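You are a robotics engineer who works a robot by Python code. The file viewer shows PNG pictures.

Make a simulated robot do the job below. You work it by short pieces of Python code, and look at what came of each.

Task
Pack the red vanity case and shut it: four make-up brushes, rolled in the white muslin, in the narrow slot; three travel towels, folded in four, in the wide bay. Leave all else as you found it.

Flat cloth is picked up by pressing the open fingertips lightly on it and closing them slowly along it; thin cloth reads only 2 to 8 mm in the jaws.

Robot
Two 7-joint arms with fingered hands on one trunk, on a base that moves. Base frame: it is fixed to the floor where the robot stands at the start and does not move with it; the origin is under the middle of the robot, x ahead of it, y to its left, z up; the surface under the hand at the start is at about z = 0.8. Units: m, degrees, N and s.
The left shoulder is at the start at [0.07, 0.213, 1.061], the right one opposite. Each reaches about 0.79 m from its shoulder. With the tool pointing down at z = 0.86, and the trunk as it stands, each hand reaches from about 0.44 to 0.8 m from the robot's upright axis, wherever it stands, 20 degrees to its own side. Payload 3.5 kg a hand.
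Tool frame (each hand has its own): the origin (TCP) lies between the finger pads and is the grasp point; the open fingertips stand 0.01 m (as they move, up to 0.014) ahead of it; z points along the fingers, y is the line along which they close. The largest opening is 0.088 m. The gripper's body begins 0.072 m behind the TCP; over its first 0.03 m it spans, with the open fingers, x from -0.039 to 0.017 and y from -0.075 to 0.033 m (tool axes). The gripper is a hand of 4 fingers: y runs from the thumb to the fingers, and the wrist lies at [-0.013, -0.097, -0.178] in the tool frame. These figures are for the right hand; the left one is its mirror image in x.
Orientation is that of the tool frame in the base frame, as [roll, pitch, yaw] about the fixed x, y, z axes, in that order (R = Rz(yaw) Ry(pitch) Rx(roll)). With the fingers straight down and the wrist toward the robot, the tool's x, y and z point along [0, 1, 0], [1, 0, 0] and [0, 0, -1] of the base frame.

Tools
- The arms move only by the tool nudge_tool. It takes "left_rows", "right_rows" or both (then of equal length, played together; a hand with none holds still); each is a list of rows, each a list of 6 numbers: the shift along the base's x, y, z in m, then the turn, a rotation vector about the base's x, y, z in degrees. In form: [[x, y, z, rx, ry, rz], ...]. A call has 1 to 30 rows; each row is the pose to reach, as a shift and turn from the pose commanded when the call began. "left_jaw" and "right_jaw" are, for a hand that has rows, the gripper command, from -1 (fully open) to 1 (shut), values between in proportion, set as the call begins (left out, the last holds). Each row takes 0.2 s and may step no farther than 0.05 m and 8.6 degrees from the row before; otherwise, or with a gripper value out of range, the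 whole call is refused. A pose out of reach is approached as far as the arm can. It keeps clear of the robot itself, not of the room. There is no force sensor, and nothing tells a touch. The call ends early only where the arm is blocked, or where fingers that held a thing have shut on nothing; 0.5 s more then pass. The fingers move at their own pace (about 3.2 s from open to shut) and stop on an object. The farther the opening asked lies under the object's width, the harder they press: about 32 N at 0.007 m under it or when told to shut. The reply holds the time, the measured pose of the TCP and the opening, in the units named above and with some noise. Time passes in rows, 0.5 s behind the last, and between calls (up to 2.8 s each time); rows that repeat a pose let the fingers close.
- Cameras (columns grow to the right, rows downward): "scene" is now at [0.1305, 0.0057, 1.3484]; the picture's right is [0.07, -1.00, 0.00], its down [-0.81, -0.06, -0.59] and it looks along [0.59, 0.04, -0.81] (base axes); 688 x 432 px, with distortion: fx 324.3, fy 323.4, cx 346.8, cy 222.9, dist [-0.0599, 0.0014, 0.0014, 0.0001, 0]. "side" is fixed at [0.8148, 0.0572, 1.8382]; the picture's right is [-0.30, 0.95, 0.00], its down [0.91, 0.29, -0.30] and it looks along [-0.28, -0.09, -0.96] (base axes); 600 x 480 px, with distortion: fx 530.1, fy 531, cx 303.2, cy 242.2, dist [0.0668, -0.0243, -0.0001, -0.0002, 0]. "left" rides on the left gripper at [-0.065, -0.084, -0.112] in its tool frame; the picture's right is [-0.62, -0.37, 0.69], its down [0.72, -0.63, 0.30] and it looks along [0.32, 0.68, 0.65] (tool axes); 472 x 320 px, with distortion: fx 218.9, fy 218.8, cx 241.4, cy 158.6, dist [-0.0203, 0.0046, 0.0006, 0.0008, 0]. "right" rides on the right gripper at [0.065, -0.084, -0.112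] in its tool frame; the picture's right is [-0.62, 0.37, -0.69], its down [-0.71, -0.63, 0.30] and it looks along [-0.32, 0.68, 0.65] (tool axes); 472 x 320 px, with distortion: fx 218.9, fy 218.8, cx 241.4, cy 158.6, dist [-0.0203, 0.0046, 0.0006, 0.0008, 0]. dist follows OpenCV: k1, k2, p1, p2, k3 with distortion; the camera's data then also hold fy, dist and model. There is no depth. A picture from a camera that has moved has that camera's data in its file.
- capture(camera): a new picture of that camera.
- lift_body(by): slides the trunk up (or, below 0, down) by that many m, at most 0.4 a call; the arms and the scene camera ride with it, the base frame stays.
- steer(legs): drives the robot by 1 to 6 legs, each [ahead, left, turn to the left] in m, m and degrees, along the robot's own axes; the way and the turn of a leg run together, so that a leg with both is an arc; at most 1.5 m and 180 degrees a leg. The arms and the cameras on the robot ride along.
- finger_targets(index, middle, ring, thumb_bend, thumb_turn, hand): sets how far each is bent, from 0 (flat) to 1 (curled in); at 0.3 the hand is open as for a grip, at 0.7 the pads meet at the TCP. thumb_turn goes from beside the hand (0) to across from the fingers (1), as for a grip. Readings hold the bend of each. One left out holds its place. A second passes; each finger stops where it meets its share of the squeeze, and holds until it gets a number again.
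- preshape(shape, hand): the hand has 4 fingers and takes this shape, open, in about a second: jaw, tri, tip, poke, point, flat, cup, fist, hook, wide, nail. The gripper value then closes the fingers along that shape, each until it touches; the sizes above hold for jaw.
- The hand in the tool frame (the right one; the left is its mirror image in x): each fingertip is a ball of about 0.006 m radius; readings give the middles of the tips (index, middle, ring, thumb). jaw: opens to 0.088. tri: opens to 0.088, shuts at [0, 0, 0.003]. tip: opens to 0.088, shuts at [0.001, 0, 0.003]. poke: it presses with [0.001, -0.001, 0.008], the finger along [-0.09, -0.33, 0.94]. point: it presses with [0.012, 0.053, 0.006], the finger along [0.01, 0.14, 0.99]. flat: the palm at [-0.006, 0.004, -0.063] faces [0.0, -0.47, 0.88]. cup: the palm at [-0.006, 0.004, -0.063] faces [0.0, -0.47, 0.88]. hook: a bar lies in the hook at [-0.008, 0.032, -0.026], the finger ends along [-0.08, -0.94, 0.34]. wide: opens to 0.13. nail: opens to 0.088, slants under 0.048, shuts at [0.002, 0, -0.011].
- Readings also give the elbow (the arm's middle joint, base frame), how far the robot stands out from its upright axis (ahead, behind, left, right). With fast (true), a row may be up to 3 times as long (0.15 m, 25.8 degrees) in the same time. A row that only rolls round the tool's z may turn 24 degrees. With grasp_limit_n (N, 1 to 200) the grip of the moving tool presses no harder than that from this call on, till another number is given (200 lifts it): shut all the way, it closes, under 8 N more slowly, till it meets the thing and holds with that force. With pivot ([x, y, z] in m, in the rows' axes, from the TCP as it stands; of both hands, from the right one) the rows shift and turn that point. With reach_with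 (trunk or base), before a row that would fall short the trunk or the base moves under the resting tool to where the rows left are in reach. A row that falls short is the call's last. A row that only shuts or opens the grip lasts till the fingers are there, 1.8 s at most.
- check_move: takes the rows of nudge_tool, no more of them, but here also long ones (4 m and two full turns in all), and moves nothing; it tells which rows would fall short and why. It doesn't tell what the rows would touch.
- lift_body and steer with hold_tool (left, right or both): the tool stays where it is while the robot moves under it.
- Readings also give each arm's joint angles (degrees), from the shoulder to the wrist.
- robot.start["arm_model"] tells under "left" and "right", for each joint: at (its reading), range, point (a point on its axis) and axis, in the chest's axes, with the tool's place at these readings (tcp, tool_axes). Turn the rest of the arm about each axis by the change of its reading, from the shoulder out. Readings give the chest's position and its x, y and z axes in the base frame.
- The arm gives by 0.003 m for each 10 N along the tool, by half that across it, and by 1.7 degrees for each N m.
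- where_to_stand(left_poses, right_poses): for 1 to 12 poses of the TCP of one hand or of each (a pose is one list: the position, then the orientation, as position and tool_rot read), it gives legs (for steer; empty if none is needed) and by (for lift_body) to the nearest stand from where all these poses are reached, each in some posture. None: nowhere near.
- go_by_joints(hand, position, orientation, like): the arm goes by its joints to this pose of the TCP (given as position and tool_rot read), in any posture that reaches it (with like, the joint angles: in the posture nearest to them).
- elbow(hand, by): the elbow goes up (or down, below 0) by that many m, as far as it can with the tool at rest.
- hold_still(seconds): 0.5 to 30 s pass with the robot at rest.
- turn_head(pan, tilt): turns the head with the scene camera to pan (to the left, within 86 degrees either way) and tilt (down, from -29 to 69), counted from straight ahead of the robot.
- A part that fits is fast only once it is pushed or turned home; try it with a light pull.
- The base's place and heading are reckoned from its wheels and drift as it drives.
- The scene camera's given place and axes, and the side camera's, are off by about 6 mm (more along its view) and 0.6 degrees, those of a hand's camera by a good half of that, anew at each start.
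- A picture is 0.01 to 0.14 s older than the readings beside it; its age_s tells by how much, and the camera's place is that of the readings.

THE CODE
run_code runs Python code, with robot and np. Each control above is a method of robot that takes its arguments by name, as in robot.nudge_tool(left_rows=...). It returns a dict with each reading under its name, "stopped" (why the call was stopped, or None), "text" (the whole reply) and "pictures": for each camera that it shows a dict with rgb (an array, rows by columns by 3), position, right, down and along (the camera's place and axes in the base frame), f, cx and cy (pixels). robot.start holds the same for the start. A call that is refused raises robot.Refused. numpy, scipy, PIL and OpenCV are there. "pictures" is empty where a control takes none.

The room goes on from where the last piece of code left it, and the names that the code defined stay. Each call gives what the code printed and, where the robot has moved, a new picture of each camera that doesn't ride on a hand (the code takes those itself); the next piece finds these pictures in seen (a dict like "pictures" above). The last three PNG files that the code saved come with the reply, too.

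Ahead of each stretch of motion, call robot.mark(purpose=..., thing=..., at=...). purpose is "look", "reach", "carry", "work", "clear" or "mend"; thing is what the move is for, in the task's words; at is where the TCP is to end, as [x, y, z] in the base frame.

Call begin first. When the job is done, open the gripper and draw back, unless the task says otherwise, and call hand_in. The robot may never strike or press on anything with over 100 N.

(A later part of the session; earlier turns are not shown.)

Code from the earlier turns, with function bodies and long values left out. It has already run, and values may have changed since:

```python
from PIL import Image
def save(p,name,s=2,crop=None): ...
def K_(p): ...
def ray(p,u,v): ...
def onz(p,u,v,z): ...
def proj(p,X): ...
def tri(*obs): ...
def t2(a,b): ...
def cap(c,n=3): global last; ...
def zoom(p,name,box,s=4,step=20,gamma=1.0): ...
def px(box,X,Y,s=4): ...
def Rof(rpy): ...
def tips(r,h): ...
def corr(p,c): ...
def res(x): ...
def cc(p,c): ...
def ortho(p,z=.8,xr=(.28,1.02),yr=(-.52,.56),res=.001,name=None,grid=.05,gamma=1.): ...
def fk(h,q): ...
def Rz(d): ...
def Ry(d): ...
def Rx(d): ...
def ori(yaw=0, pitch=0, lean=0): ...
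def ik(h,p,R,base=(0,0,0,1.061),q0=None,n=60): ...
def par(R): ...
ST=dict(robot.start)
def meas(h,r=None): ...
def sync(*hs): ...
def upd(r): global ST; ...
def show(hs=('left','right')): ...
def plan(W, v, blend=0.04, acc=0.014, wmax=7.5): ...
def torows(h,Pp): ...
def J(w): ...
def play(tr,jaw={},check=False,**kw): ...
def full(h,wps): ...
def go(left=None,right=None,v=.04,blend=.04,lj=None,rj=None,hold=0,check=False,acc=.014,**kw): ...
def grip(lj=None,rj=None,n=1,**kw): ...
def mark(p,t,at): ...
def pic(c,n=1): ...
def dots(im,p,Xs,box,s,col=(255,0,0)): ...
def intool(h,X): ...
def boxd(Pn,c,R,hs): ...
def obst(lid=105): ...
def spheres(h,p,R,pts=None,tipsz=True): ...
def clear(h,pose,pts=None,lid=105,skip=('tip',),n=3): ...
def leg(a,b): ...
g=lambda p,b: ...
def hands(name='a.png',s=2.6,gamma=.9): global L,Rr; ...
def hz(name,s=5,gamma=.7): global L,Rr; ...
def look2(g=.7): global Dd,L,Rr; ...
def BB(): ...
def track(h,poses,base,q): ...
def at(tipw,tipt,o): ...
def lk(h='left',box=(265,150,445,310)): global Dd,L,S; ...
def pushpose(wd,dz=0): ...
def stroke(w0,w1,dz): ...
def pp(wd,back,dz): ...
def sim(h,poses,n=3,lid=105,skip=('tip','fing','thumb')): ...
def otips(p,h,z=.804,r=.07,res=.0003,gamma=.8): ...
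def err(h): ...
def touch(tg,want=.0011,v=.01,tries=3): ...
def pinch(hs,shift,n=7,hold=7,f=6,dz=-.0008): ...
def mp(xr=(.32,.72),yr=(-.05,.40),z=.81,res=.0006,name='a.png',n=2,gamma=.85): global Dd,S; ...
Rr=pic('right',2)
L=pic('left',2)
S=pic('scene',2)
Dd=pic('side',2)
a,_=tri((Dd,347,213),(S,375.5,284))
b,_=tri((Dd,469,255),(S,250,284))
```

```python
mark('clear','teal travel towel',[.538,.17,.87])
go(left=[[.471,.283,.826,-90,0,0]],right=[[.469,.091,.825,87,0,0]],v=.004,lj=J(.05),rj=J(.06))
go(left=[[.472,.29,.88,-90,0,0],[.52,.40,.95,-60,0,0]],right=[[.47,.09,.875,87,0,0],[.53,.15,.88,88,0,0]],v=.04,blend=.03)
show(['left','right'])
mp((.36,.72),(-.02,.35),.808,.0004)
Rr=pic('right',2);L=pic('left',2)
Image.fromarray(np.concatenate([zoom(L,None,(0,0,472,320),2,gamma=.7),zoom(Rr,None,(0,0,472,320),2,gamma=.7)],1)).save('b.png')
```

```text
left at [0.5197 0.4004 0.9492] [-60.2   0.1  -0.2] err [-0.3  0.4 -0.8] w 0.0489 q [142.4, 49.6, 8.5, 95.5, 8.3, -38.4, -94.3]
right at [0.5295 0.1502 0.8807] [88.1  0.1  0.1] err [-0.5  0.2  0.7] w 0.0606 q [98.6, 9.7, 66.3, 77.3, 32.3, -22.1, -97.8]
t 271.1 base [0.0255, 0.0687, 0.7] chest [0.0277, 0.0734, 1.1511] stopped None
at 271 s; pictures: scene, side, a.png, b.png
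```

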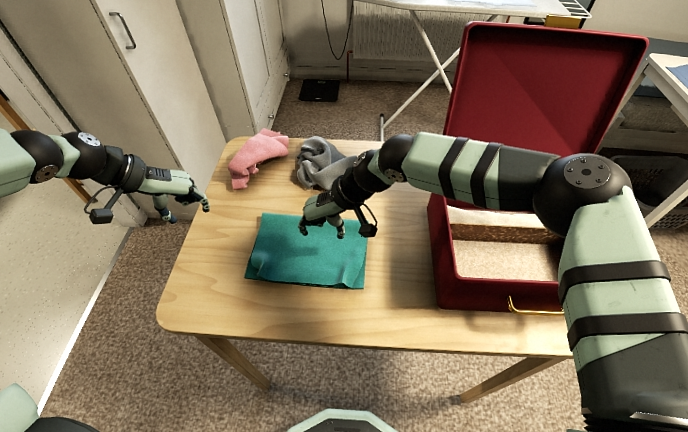

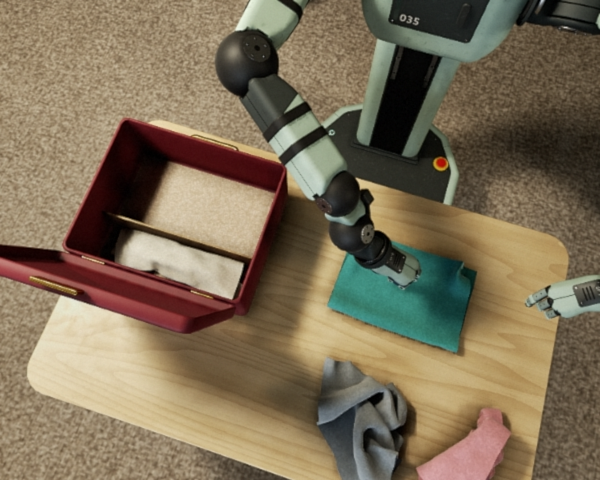

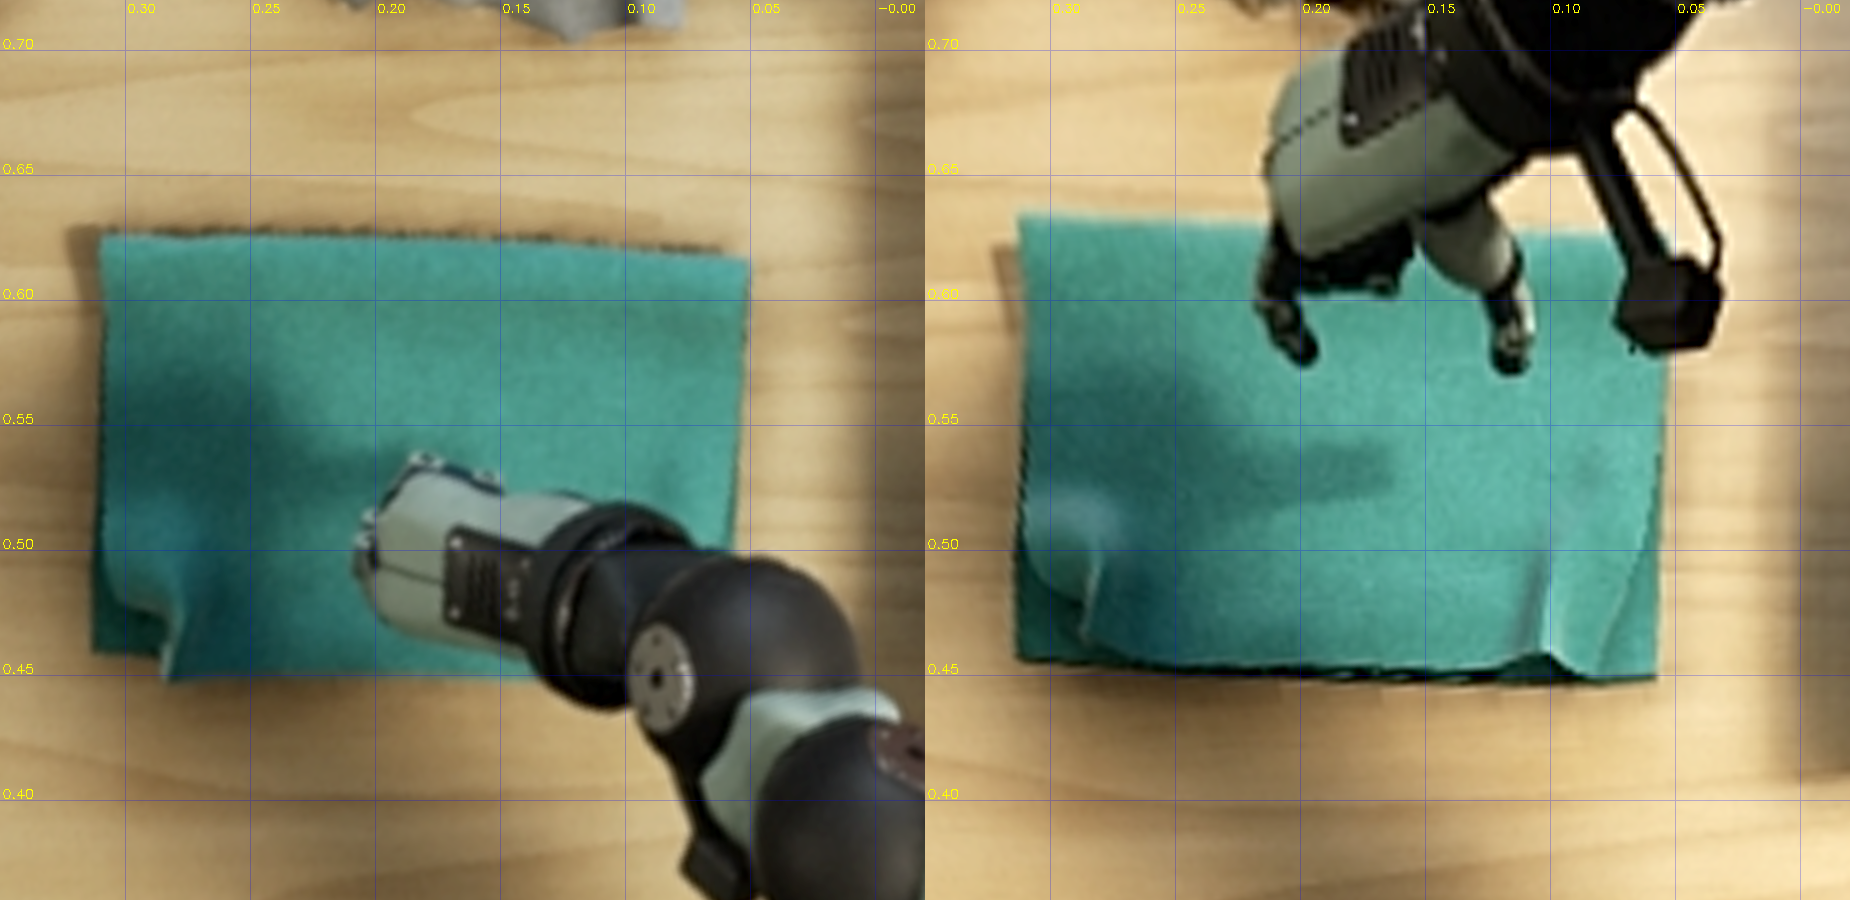

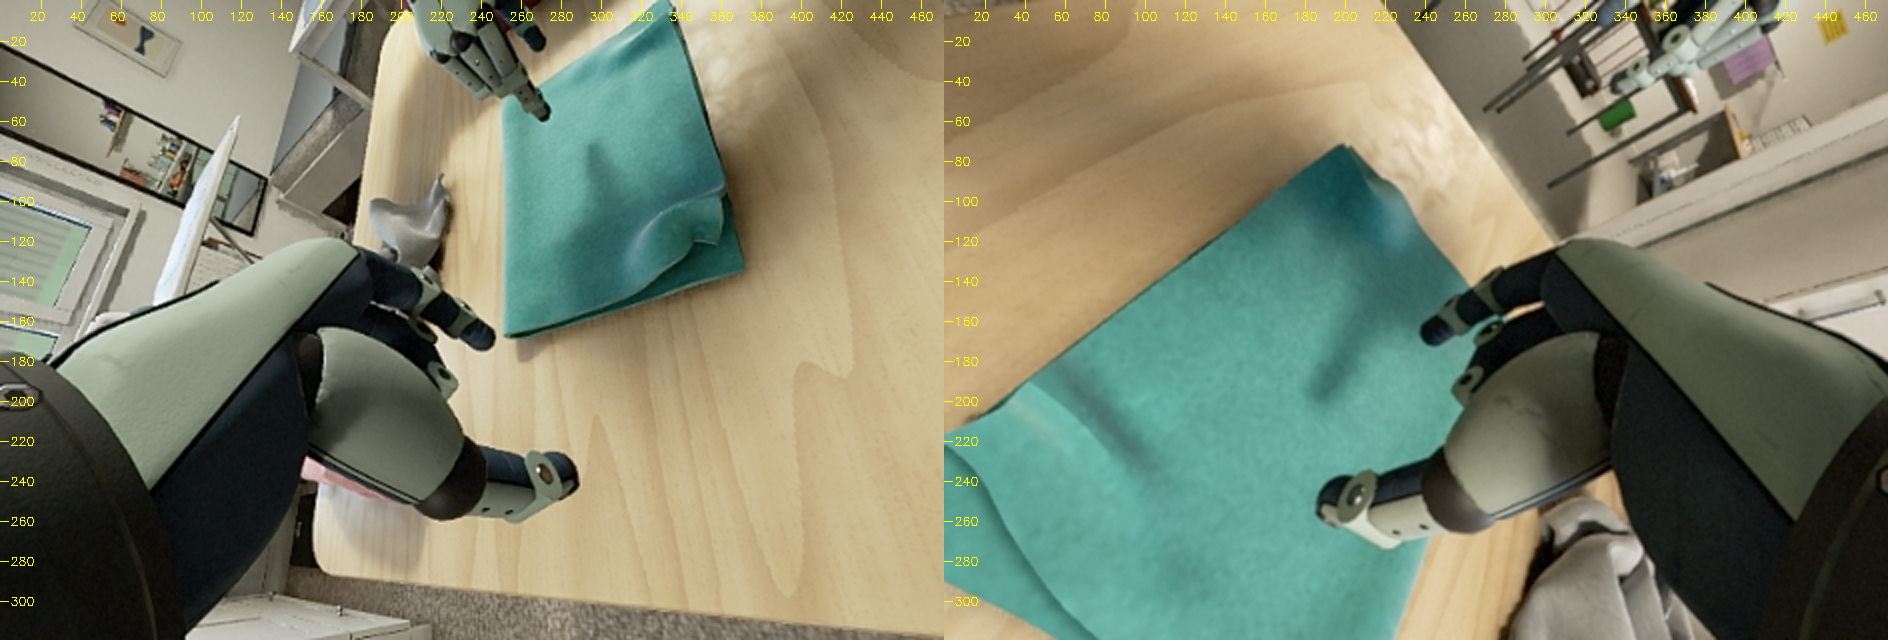

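```python
mark('reach','teal travel towel',[.538,.184,.815])
go(right=[[.538,.184,.84,88,0,0]],v=.03)
touch({'right':[.538,.184,.8145,88,0,0]},v=.012)
mark('work','teal travel towel',[.538,.184,.815])
pinch(['right'],0.0,n=6,hold=3,f=9,dz=0)
show(['right']);print(tips(ST,'right'))
mp((.36,.72),(-.02,.35),.808,.0004)
Rr=pic('right',2);L=pic('left',2)
Image.fromarray(np.concatenate([zoom(L,None,(200,0,436,160),4,gamma=.7),zoom(Rr,None,(0,0,472,320),2,gamma=.7)],1)).save('b.png')
```

```text
{'right': (np.float64(0.8165), np.float64(2.0))}
right at [0.5382 0.184  0.8166] [88.   0.1  0.1] err [0.2 0.  2.1] w 0.0005 q [90.3, 0.2, 61.9, 63.2, 27.1, -22.9, -100.0]
t 278.1 base [0.0255, 0.0687, 0.7] chest [0.0273, 0.0737, 1.1512] stopped None
[[0.53574514 0.18838205 0.81299704]
 [0.54590553 0.18161376 0.86479025]
 [0.55855145 0.17948369 0.87197103]
 [0.53709611 0.16972479 0.81372601]]
at 278 s; pictures: scene, side, a.png, b.png
```

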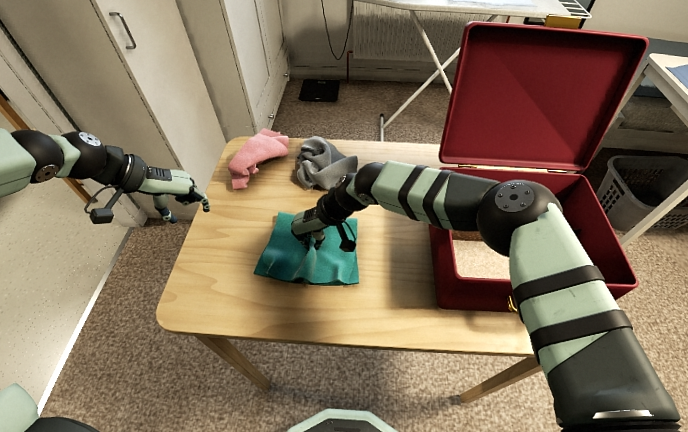

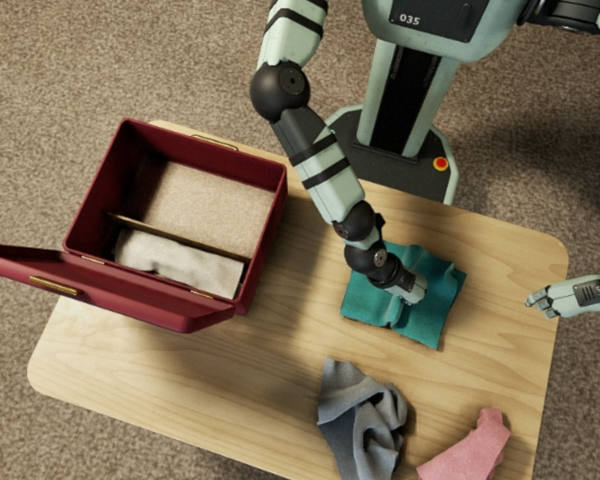

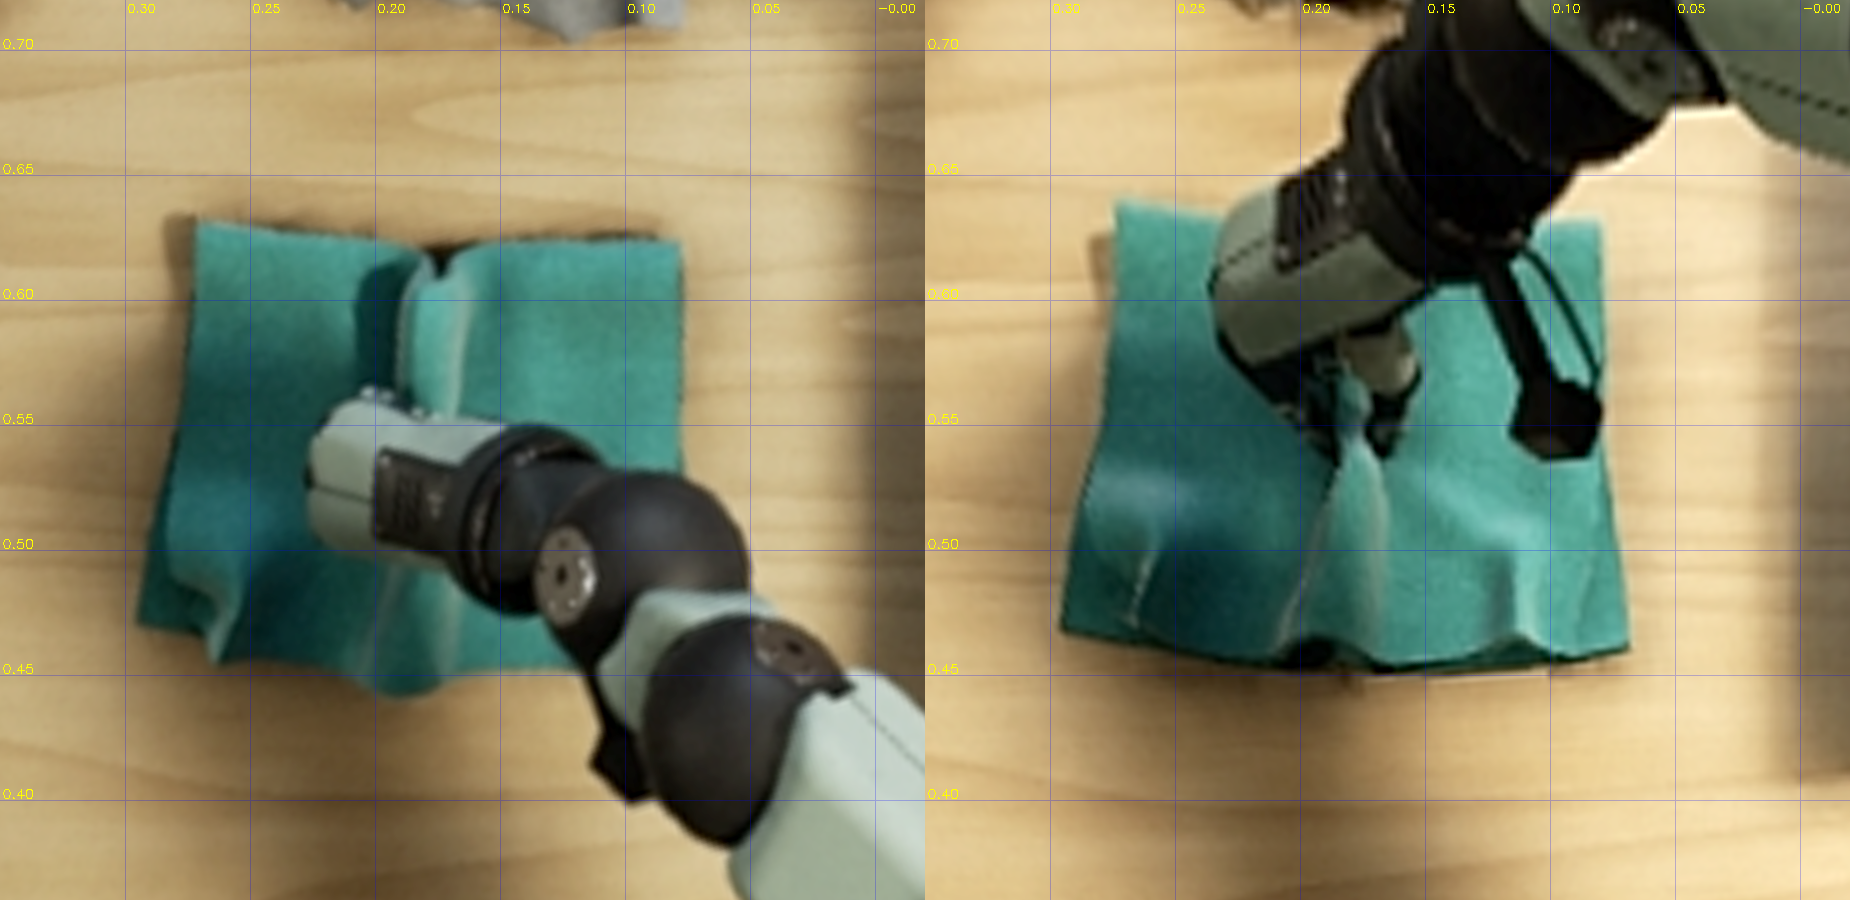

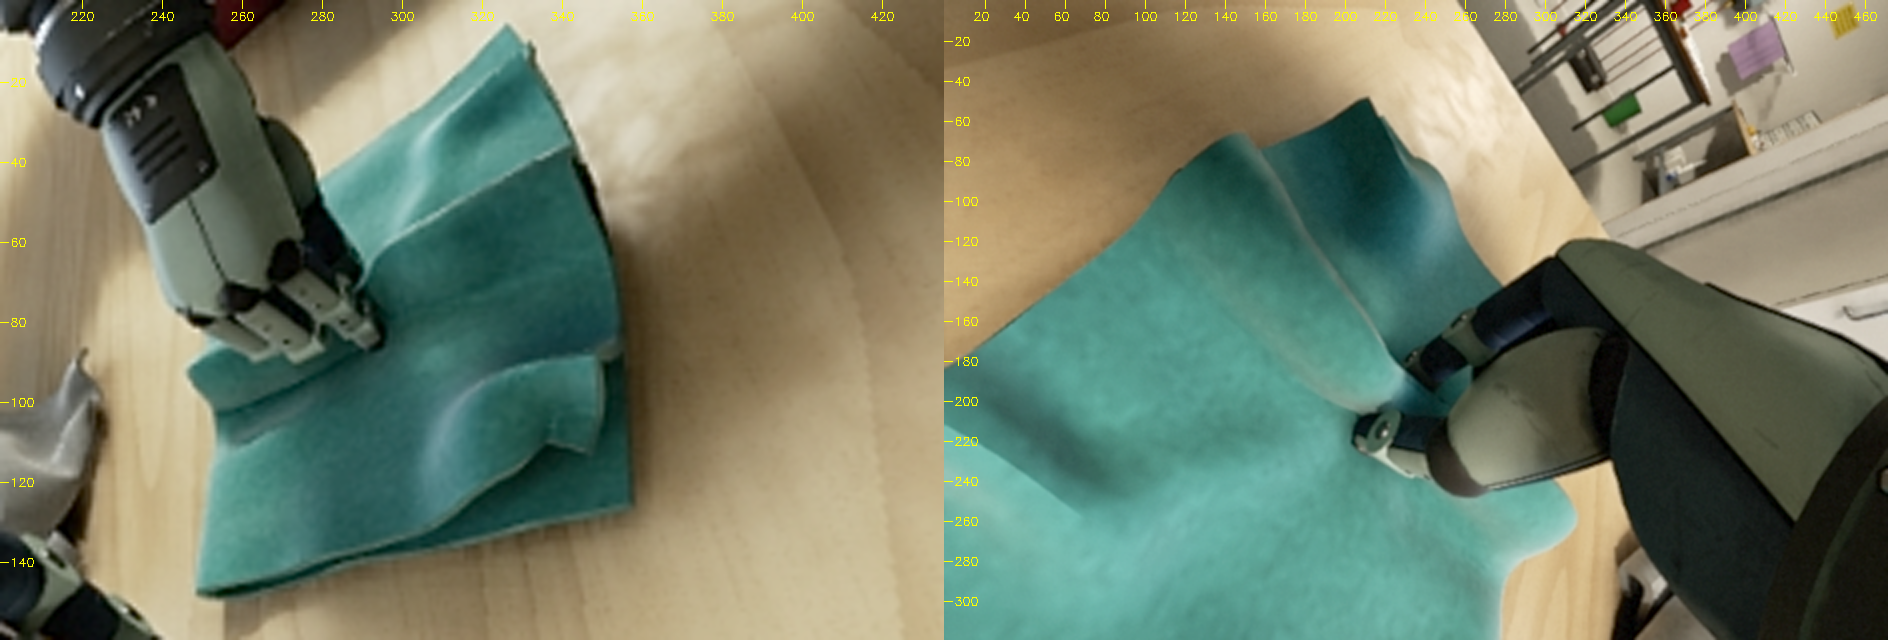

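```python
mark('carry','teal travel towel',[.51,-.25,.83])
go(right=[[.538,.184,.90,88,0,0],[.53,.16,.98,75,0,0]],v=.025,blend=.04,acc=.008)
show(['right'])
Rr=pic('right',2);L=pic('left',2);S=pic('scene',2);Dd=pic('side',2)
Image.fromarray(np.concatenate([zoom(L,None,(160,0,396,160),4,gamma=.7),zoom(Rr,None,(0,0,472,320),2,gamma=.7)],1)).save('b.png')
Image.fromarray(np.concatenate([zoom(S,None,(240,130,400,290),5,gamma=.7),zoom(Dd,None,(320,190,480,350),5,gamma=.7)],1)).save('a.png')
```

```text
right at [0.5294 0.16   0.9808] [75.1  0.2  0.1] err [-0.6  0.   0.8] w 0.0003 q [108.5, 11.9, 75.1, 84.3, 42.2, -16.9, -80.7]
t 280.4 base [0.0255, 0.0687, 0.7] chest [0.0275, 0.0735, 1.1511] stopped None
at 283 s; pictures: scene, side, b.png, a.png
```

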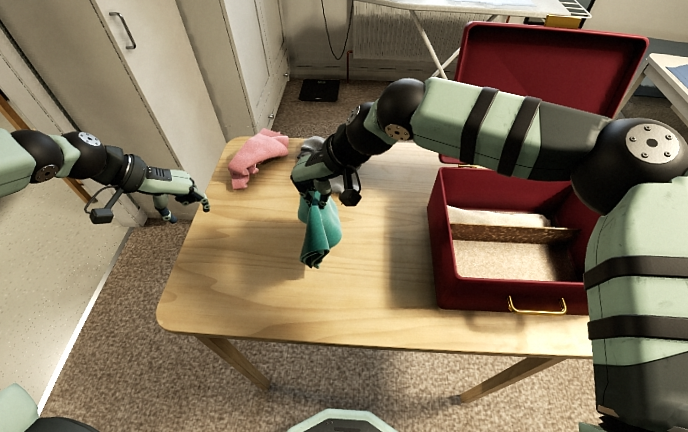

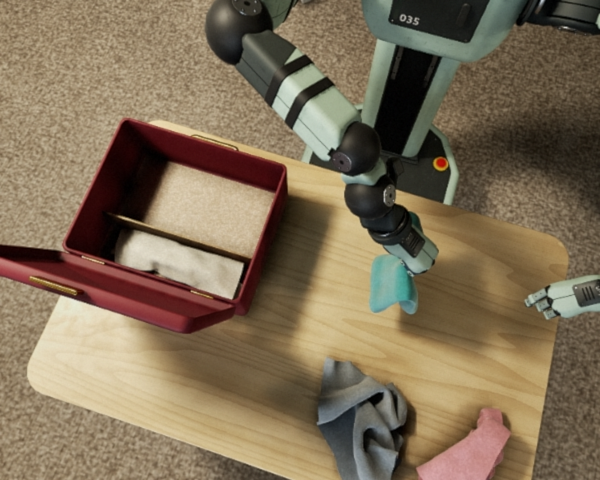

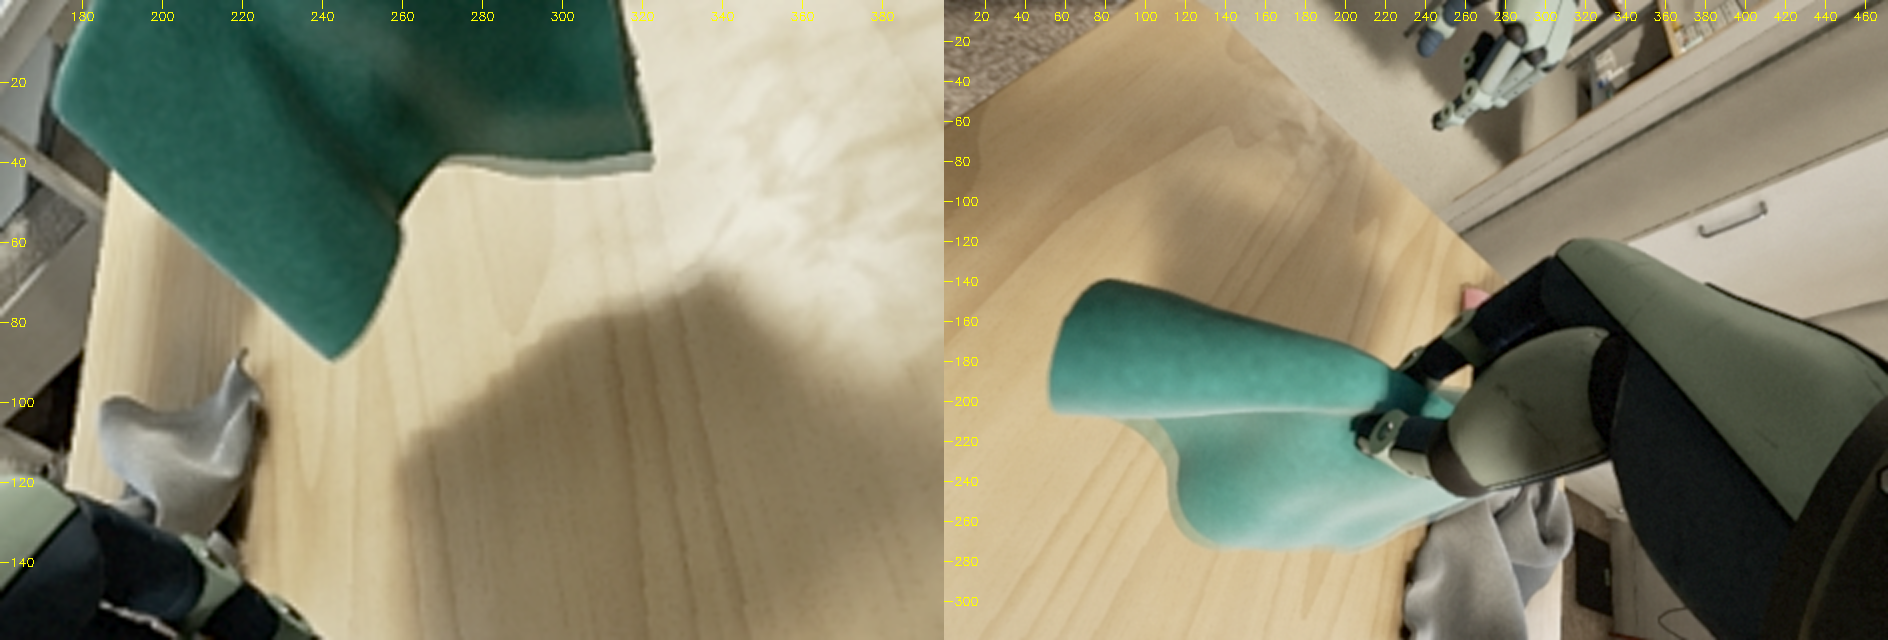

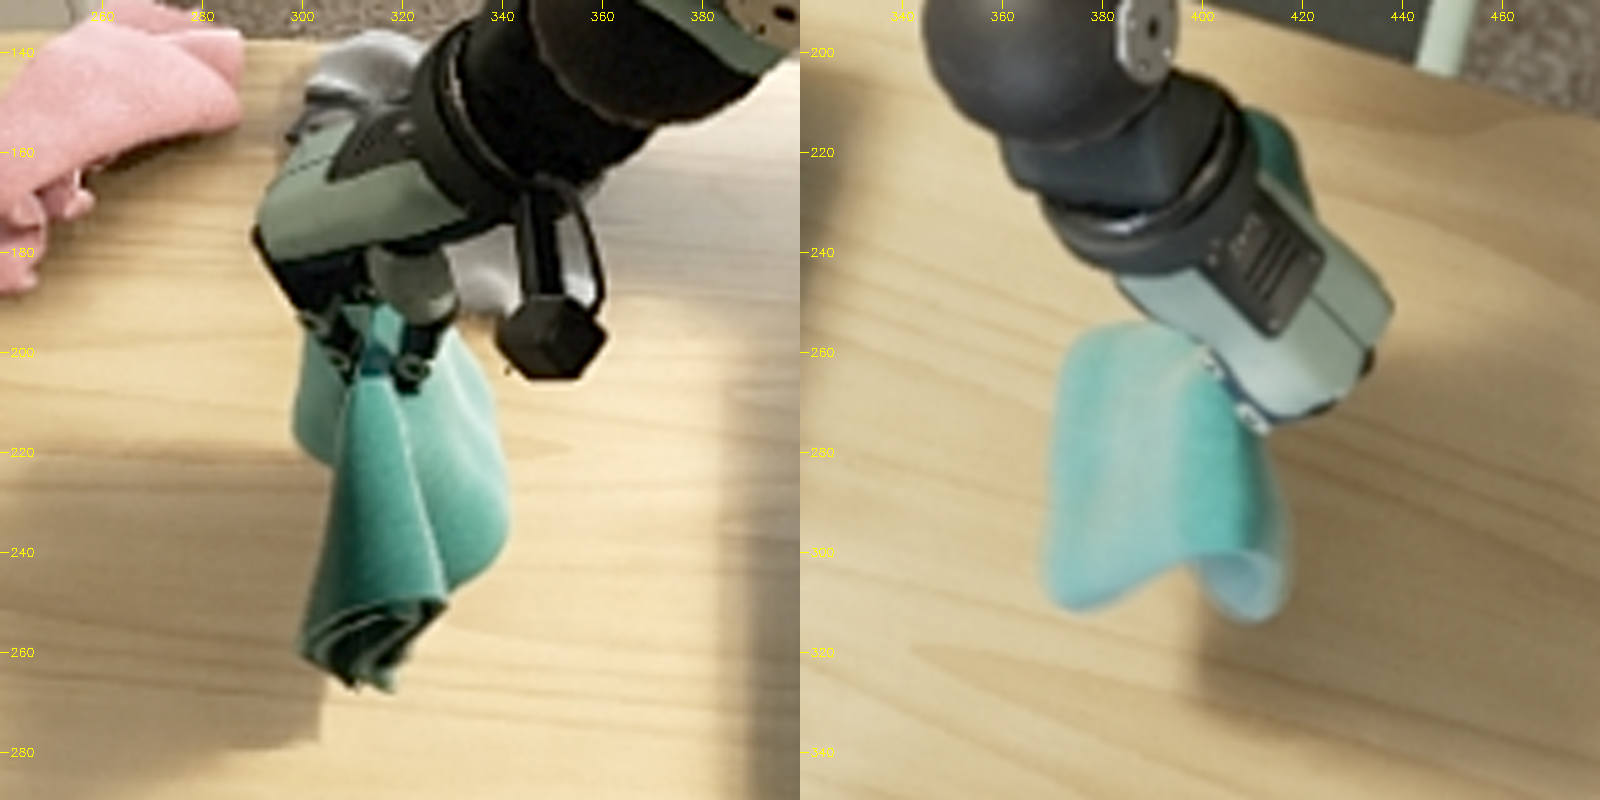

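```python
def ony(p,u,v,y):
    a=onz(p,u,v,.5);d=np.array(a)-p['position'];return p['position']+d*(y-p['position'][1])/d[1]
for uv in [(172,24),(243,89),(260,55),(270,40),(322,40)]: print(uv,ony(L,*uv,.165).round(3))
print(tri((S,315,252),(Rr,62,150)))
print(tri((Dd,413,312),(L,172,24)))
Image.fromarray(np.concatenate([zoom(L,None,(100,0,400,120),5,gamma=.6)],1)).save('a.png')
```

```text
(172, 24) [0.61  0.165 0.992]
(243, 89) [0.626 0.165 0.841]
(260, 55) [0.559 0.165 0.875]
(270, 40) [0.533 0.165 0.884]
(322, 40) [0.481 0.165 0.833]
(array([0.439 , 0.1455, 0.9619]), [0.0002, 0.0002])
(array([0.6108, 0.1804, 0.9931]), [0.0095, 0.0095])
at 283 s; pictures: a.png
```

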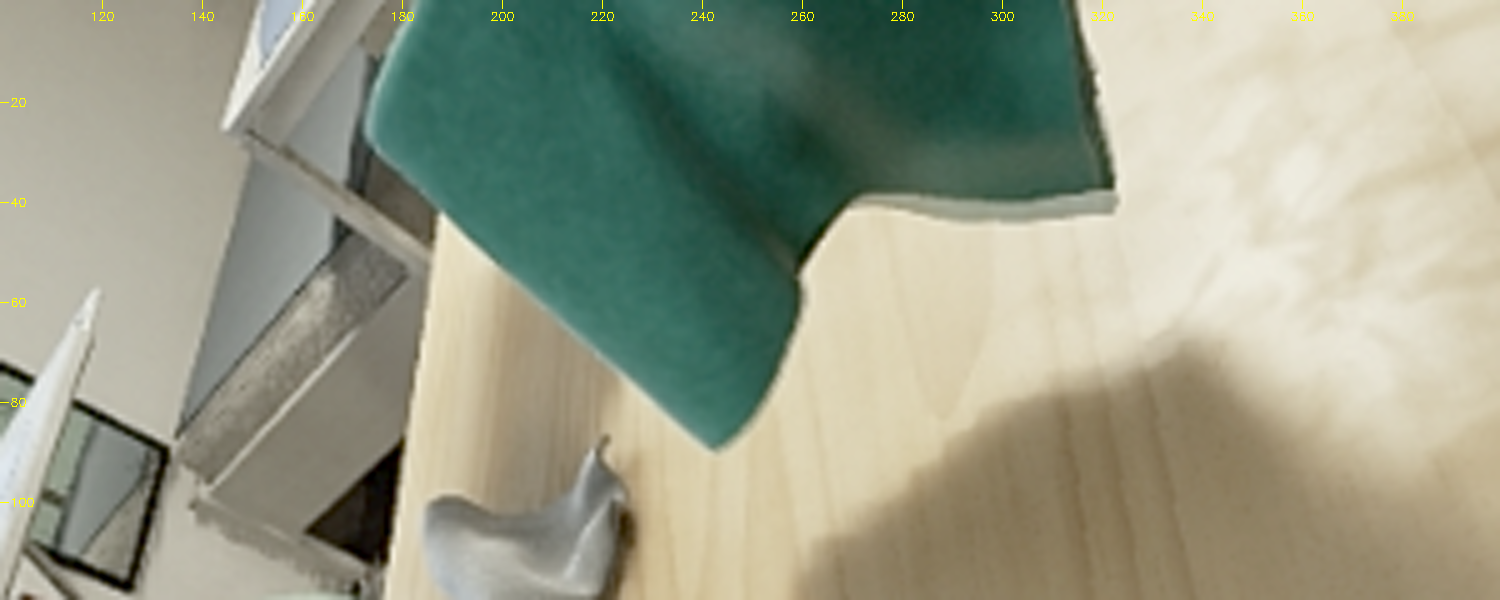

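```python
def obst(lid=105):
    dx=-.0065;dy=-.003
    O={'front':([.4235+dx,-.2535+dy,.871],np.eye(3),[.0035,.162,.069]),'back':([.685+dx,-.2535+dy,.871],np.eye(3),[.0035,.162,.069]),
       'lwall':([.554+dx,-.095,.871],np.eye(3),[.134,.0035,.069]),'rwall':([.554+dx,-.412+2*dy,.871],np.eye(3),[.134,.0035,.069]),
       'div':([.587+dx,-.2535+dy,.835],np.eye(3),[.003,.16,.035]),'table':([.63,.015,.79],np.eye(3),[.298,.467,.012])}
    R=Ry(lid);O['lid']=(np.array([.69+dx,-.2535+dy,.943])+R@[-.136,0,.013],R,[.134,.162,.013]);return O
W=[[.42,0,1.07,30,12,0],[.365,-.22,1.05,0,28,0],[.37,-.256,.99,0,30,0],[.425,-.256,.968,0,30,0],[.462,-.256,.89,0,30,0],[.50,-.256,.845,0,20,0],[.53,-.256,.828,0,8,0]]
sim('right',W,skip=('tip',))
go(right=W,check=True);
# divider: check its place with the two fixed cameras
zoom(Dd,'a.png',(50,100,300,330),4,step=10);
print(proj(Dd,np.array([[.58,-.41,.87],[.58,-.097,.87],[.578,-.097,.808],[.42,-.097,.94],[.42,-.414,.94]])))
```

```text
right [0.42, 0.0, 1.07, 30.0, 12.0, 0.0] e 0.0001 [129, 33, 85, 123, 73, -14, -24] elb [ 0.3  -0.28  1.32] (0.161, 'lwall', 'fing')
right [0.365, -0.22, 1.05, 0.0, 28.0, 0.0] e 0.0001 [160, 59, 45, 128, 81, -28, -30] elb [ 0.18 -0.38  1.3 ] (0.106, 'front', 'fing')
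right [0.37, -0.256, 0.99, 0.0, 30.0, 0.0] e 0.0 [154, 65, 38, 126, 80, -18, -38] elb [ 0.18 -0.4   1.27] (0.045, 'front', 'fing')
right [0.425, -0.256, 0.968, 0.0, 30.0, 0.0] e 0.0 [143, 57, 38, 113, 71, -17, -41] elb [ 0.23 -0.38  1.28] (0.034, 'front', 'fing')
right [0.462, -0.256, 0.89, 0.0, 30.0, 0.0] e 0.0 [127, 52, 37, 104, 58, -11, -43] elb [ 0.27 -0.36  1.25] (0.015, 'front', 'thumb')
right [0.5, -0.256, 0.845, 0.0, 20.0, 0.0] e 0.0 [119, 53, 37, 102, 46, 1, -44] elb [ 0.28 -0.37  1.22] (0.021, 'div', 'fing')
right [0.53, -0.256, 0.828, 0.0, 8.0, 0.0] e 0.0 [115, 56, 37, 103, 35, 14, -48] elb [ 0.27 -0.38  1.21] (-0.003, 'div', 'fing')
24 rows; every row is in reach
right fingertips at the last pose, as now bent (base frame): [[0.532, -0.253, 0.824], [0.534, -0.263, 0.877], [0.533, -0.277, 0.883], [0.515, -0.256, 0.827]]
[[104.12782685 210.62067815]
 [258.88496139 258.24627726]
 [261.51790447 265.61043357]
 [284.26180806 168.2261222 ]
 [123.55215125 120.51003099]]
at 283 s; pictures: scene, side, a.png
```

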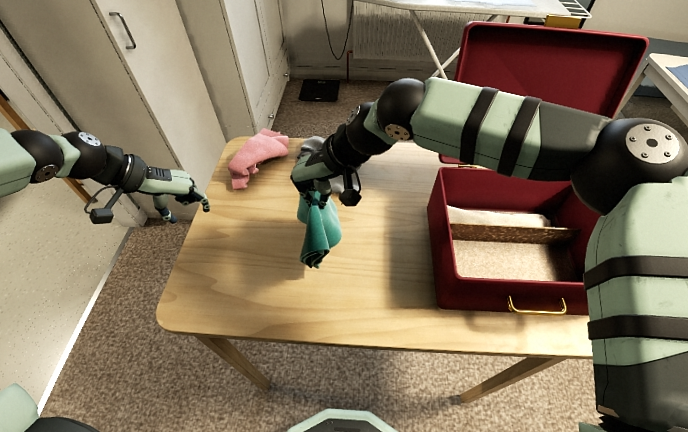

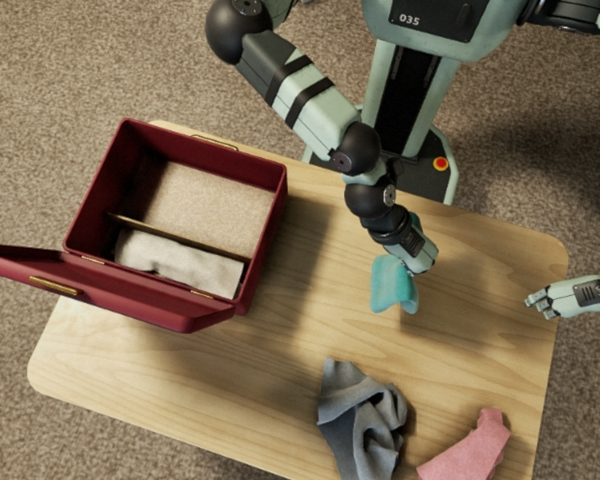

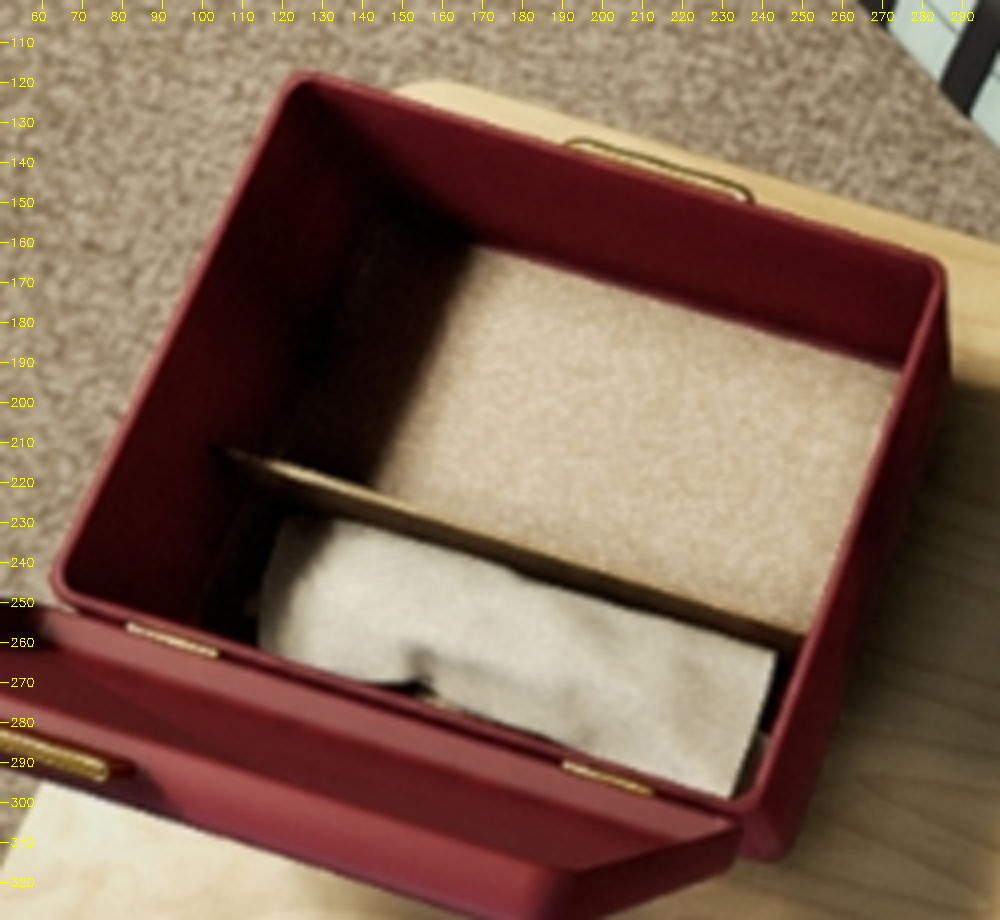

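```python
W=[[.42,0,1.07,30,12,0],[.365,-.22,1.05,0,28,0],[.37,-.256,.99,0,30,0]]
go(right=W+[[.425,-.256,.968,0,30,0]],v=.04,blend=.05,acc=.012)
Rr0=pic('right',1);S0=pic('scene',1);D0=pic('side',1)
go(right=[[.463,-.256,.89,0,30,0],[.50,-.256,.848,0,18,0]],v=.02,blend=.025,acc=.008)
show(['right'])
Rr=pic('right',2);S=pic('scene',2);Dd=pic('side',2)
Image.fromarray(np.concatenate([zoom(Rr0,None,(0,0,472,320),2,gamma=.7),zoom(Rr,None,(0,0,472,320),2,gamma=.7)],1)).save('b.png')
Image.fromarray(np.concatenate([zoom(D0,None,(100,90,300,290),4,gamma=.7),zoom(Dd,None,(100,90,300,290),4,gamma=.7)],1)).save('a.png')
```

```text
!! time_s: 289.3
left_position: [0.5217, 0.398, 0.9495]
left_tool_rot: [-179.8, 0.2, 29.8]
left_gripper_width: 0.0489
left_shape: tip
left_bend: [0.47, 0.93, 0.95, 0.48, 1.0]
left_fingertips: [[0.0, 0.0315, 0.003], [0.0073, -0.0018, -0.0398], [0.02, -0.0059, -0.0475], [-0.0004, -0.0322, 0.0022]]
left_joint angles: [142.4, 49.5, 8.6, 95.4, 8.3, -38.6, -94.2]
left_elbow: [0.232, 0.5081, 1.287]
right_position: [0.4576, -0.2543, 0.9391]
right_tool_rot: [-149.4, 0.2, 90.2]
right_gripper_width: 0.0
right_shape: tip
right_bend: [0.73, 1.0, 1.0, 0.7, 1.0]
right_fingertips: [[0.0031, -0.005, 0.002], [-0.0077, -0.0022, -0.0482], [-0.0204, -0.0039, -0.0554], [-0.0073, -0.014, 0.0031]]
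right_joint angles: [137.5, 50.0, 33.2, 106.0, 61.3, -17.6, -42.0]
right_elbow: [0.2509, -0.3549, 1.2829]
right joints allow a turn about the tool's z of: [150.0, -140.0]
trunk travel left (down, up): [-0.715, 0.125]
robot x, y, heading: [0.0257, 0.0687, 0.7]
stands out: [0.54, 0.26, 0.5, 0.51]
chest position: [0.0292, 0.0708, 1.1502]
chest axes: [[1.0, 0.008, -0.0048], [-0.008, 1.0, 0.0011], [0.0048, -0.001, 1.0]]
head pan, tilt: [3.9, 53.8]
stopped in row 5 (right hand): the arm was blocked; the commanded pose is now the measured one
Traceback (most recent call last):
  File "code97", line 4, in <module>
    go(right=[[.463,-.256,.89,0,30,0],[.50,-.256,.848,0,18,0]],v=.02,blend=.025,acc=.008)
    ~~^^^^^^^^^^^^^^^^^^^^^^^^^^^^^^^^^^^^^^^^^^^^^^^^^^^^^^^^^^^^^^^^^^^^^^^^^^^^^^^^^^^
  File "code7", line 68, in go
    return play({h:T[:,6*i:6*i+6] for i,h in enumerate(d)},{'left':lj,'right':rj},check,**kw)
  File "code7", line 57, in play
    print('!!',r['text']);sync(*tr);raise RuntimeError('stopped')
                                    ^^^^^^^^^^^^^^^^^^^^^^^^^^^^^
RuntimeError: stopped
at 289 s; pictures: scene, side
```

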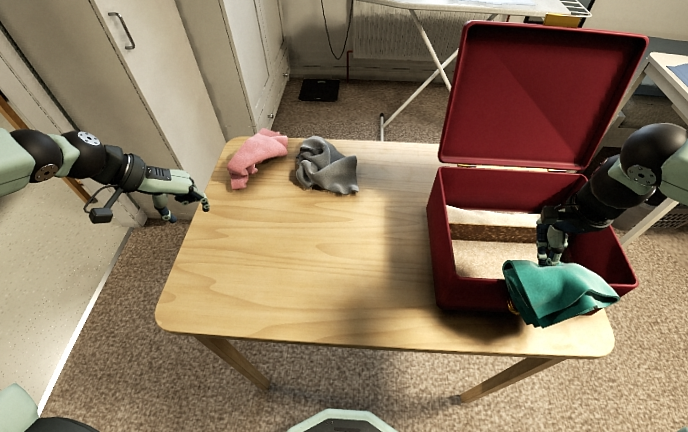

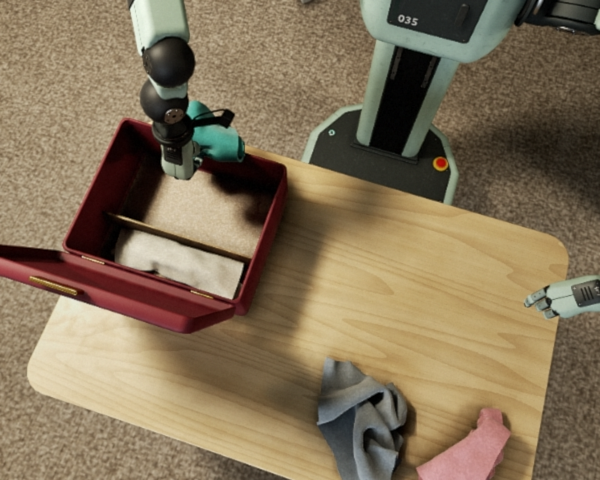

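```python
Rr=pic('right',2);S=pic('scene',2);Dd=pic('side',2);L=pic('left',2)
Image.fromarray(np.concatenate([zoom(Rr0,None,(0,0,472,320),2,gamma=.7),zoom(Rr,None,(0,0,472,320),2,gamma=.7)],1)).save('b.png')
Image.fromarray(np.concatenate([zoom(D0,None,(130,70,290,230),5,gamma=.7),zoom(Dd,None,(130,70,290,230),5,gamma=.7)],1)).save('a.png')
Image.fromarray(np.concatenate([zoom(S0,None,(480,190,640,350),5,gamma=.7),zoom(S,None,(480,190,640,350),5,gamma=.7)],1)).save('c.png')
show(['right']);print(tips(ST,'right'))
```

```text
right at [ 0.4576 -0.2543  0.9391] [ 0.1 30.6 -0.2] err [0. 0. 0.] w 0.0 q [137.5, 50.0, 33.2, 106.0, 61.3, -17.6, -42.0]
t 289.3 base [0.0257, 0.0687, 0.7] chest [0.0292, 0.0708, 1.1502] stopped stopped in row 5 (right hand): the arm was blocked; the commanded pose is now the measured one
[[ 0.45226741 -0.25121574  0.9399129 ]
 [ 0.48026838 -0.26177214  0.98173428]
 [ 0.48251445 -0.27443965  0.98884128]
 [ 0.44399709 -0.26163192  0.94358373]]
at 290 s; pictures: b.png, a.png, c.png
```

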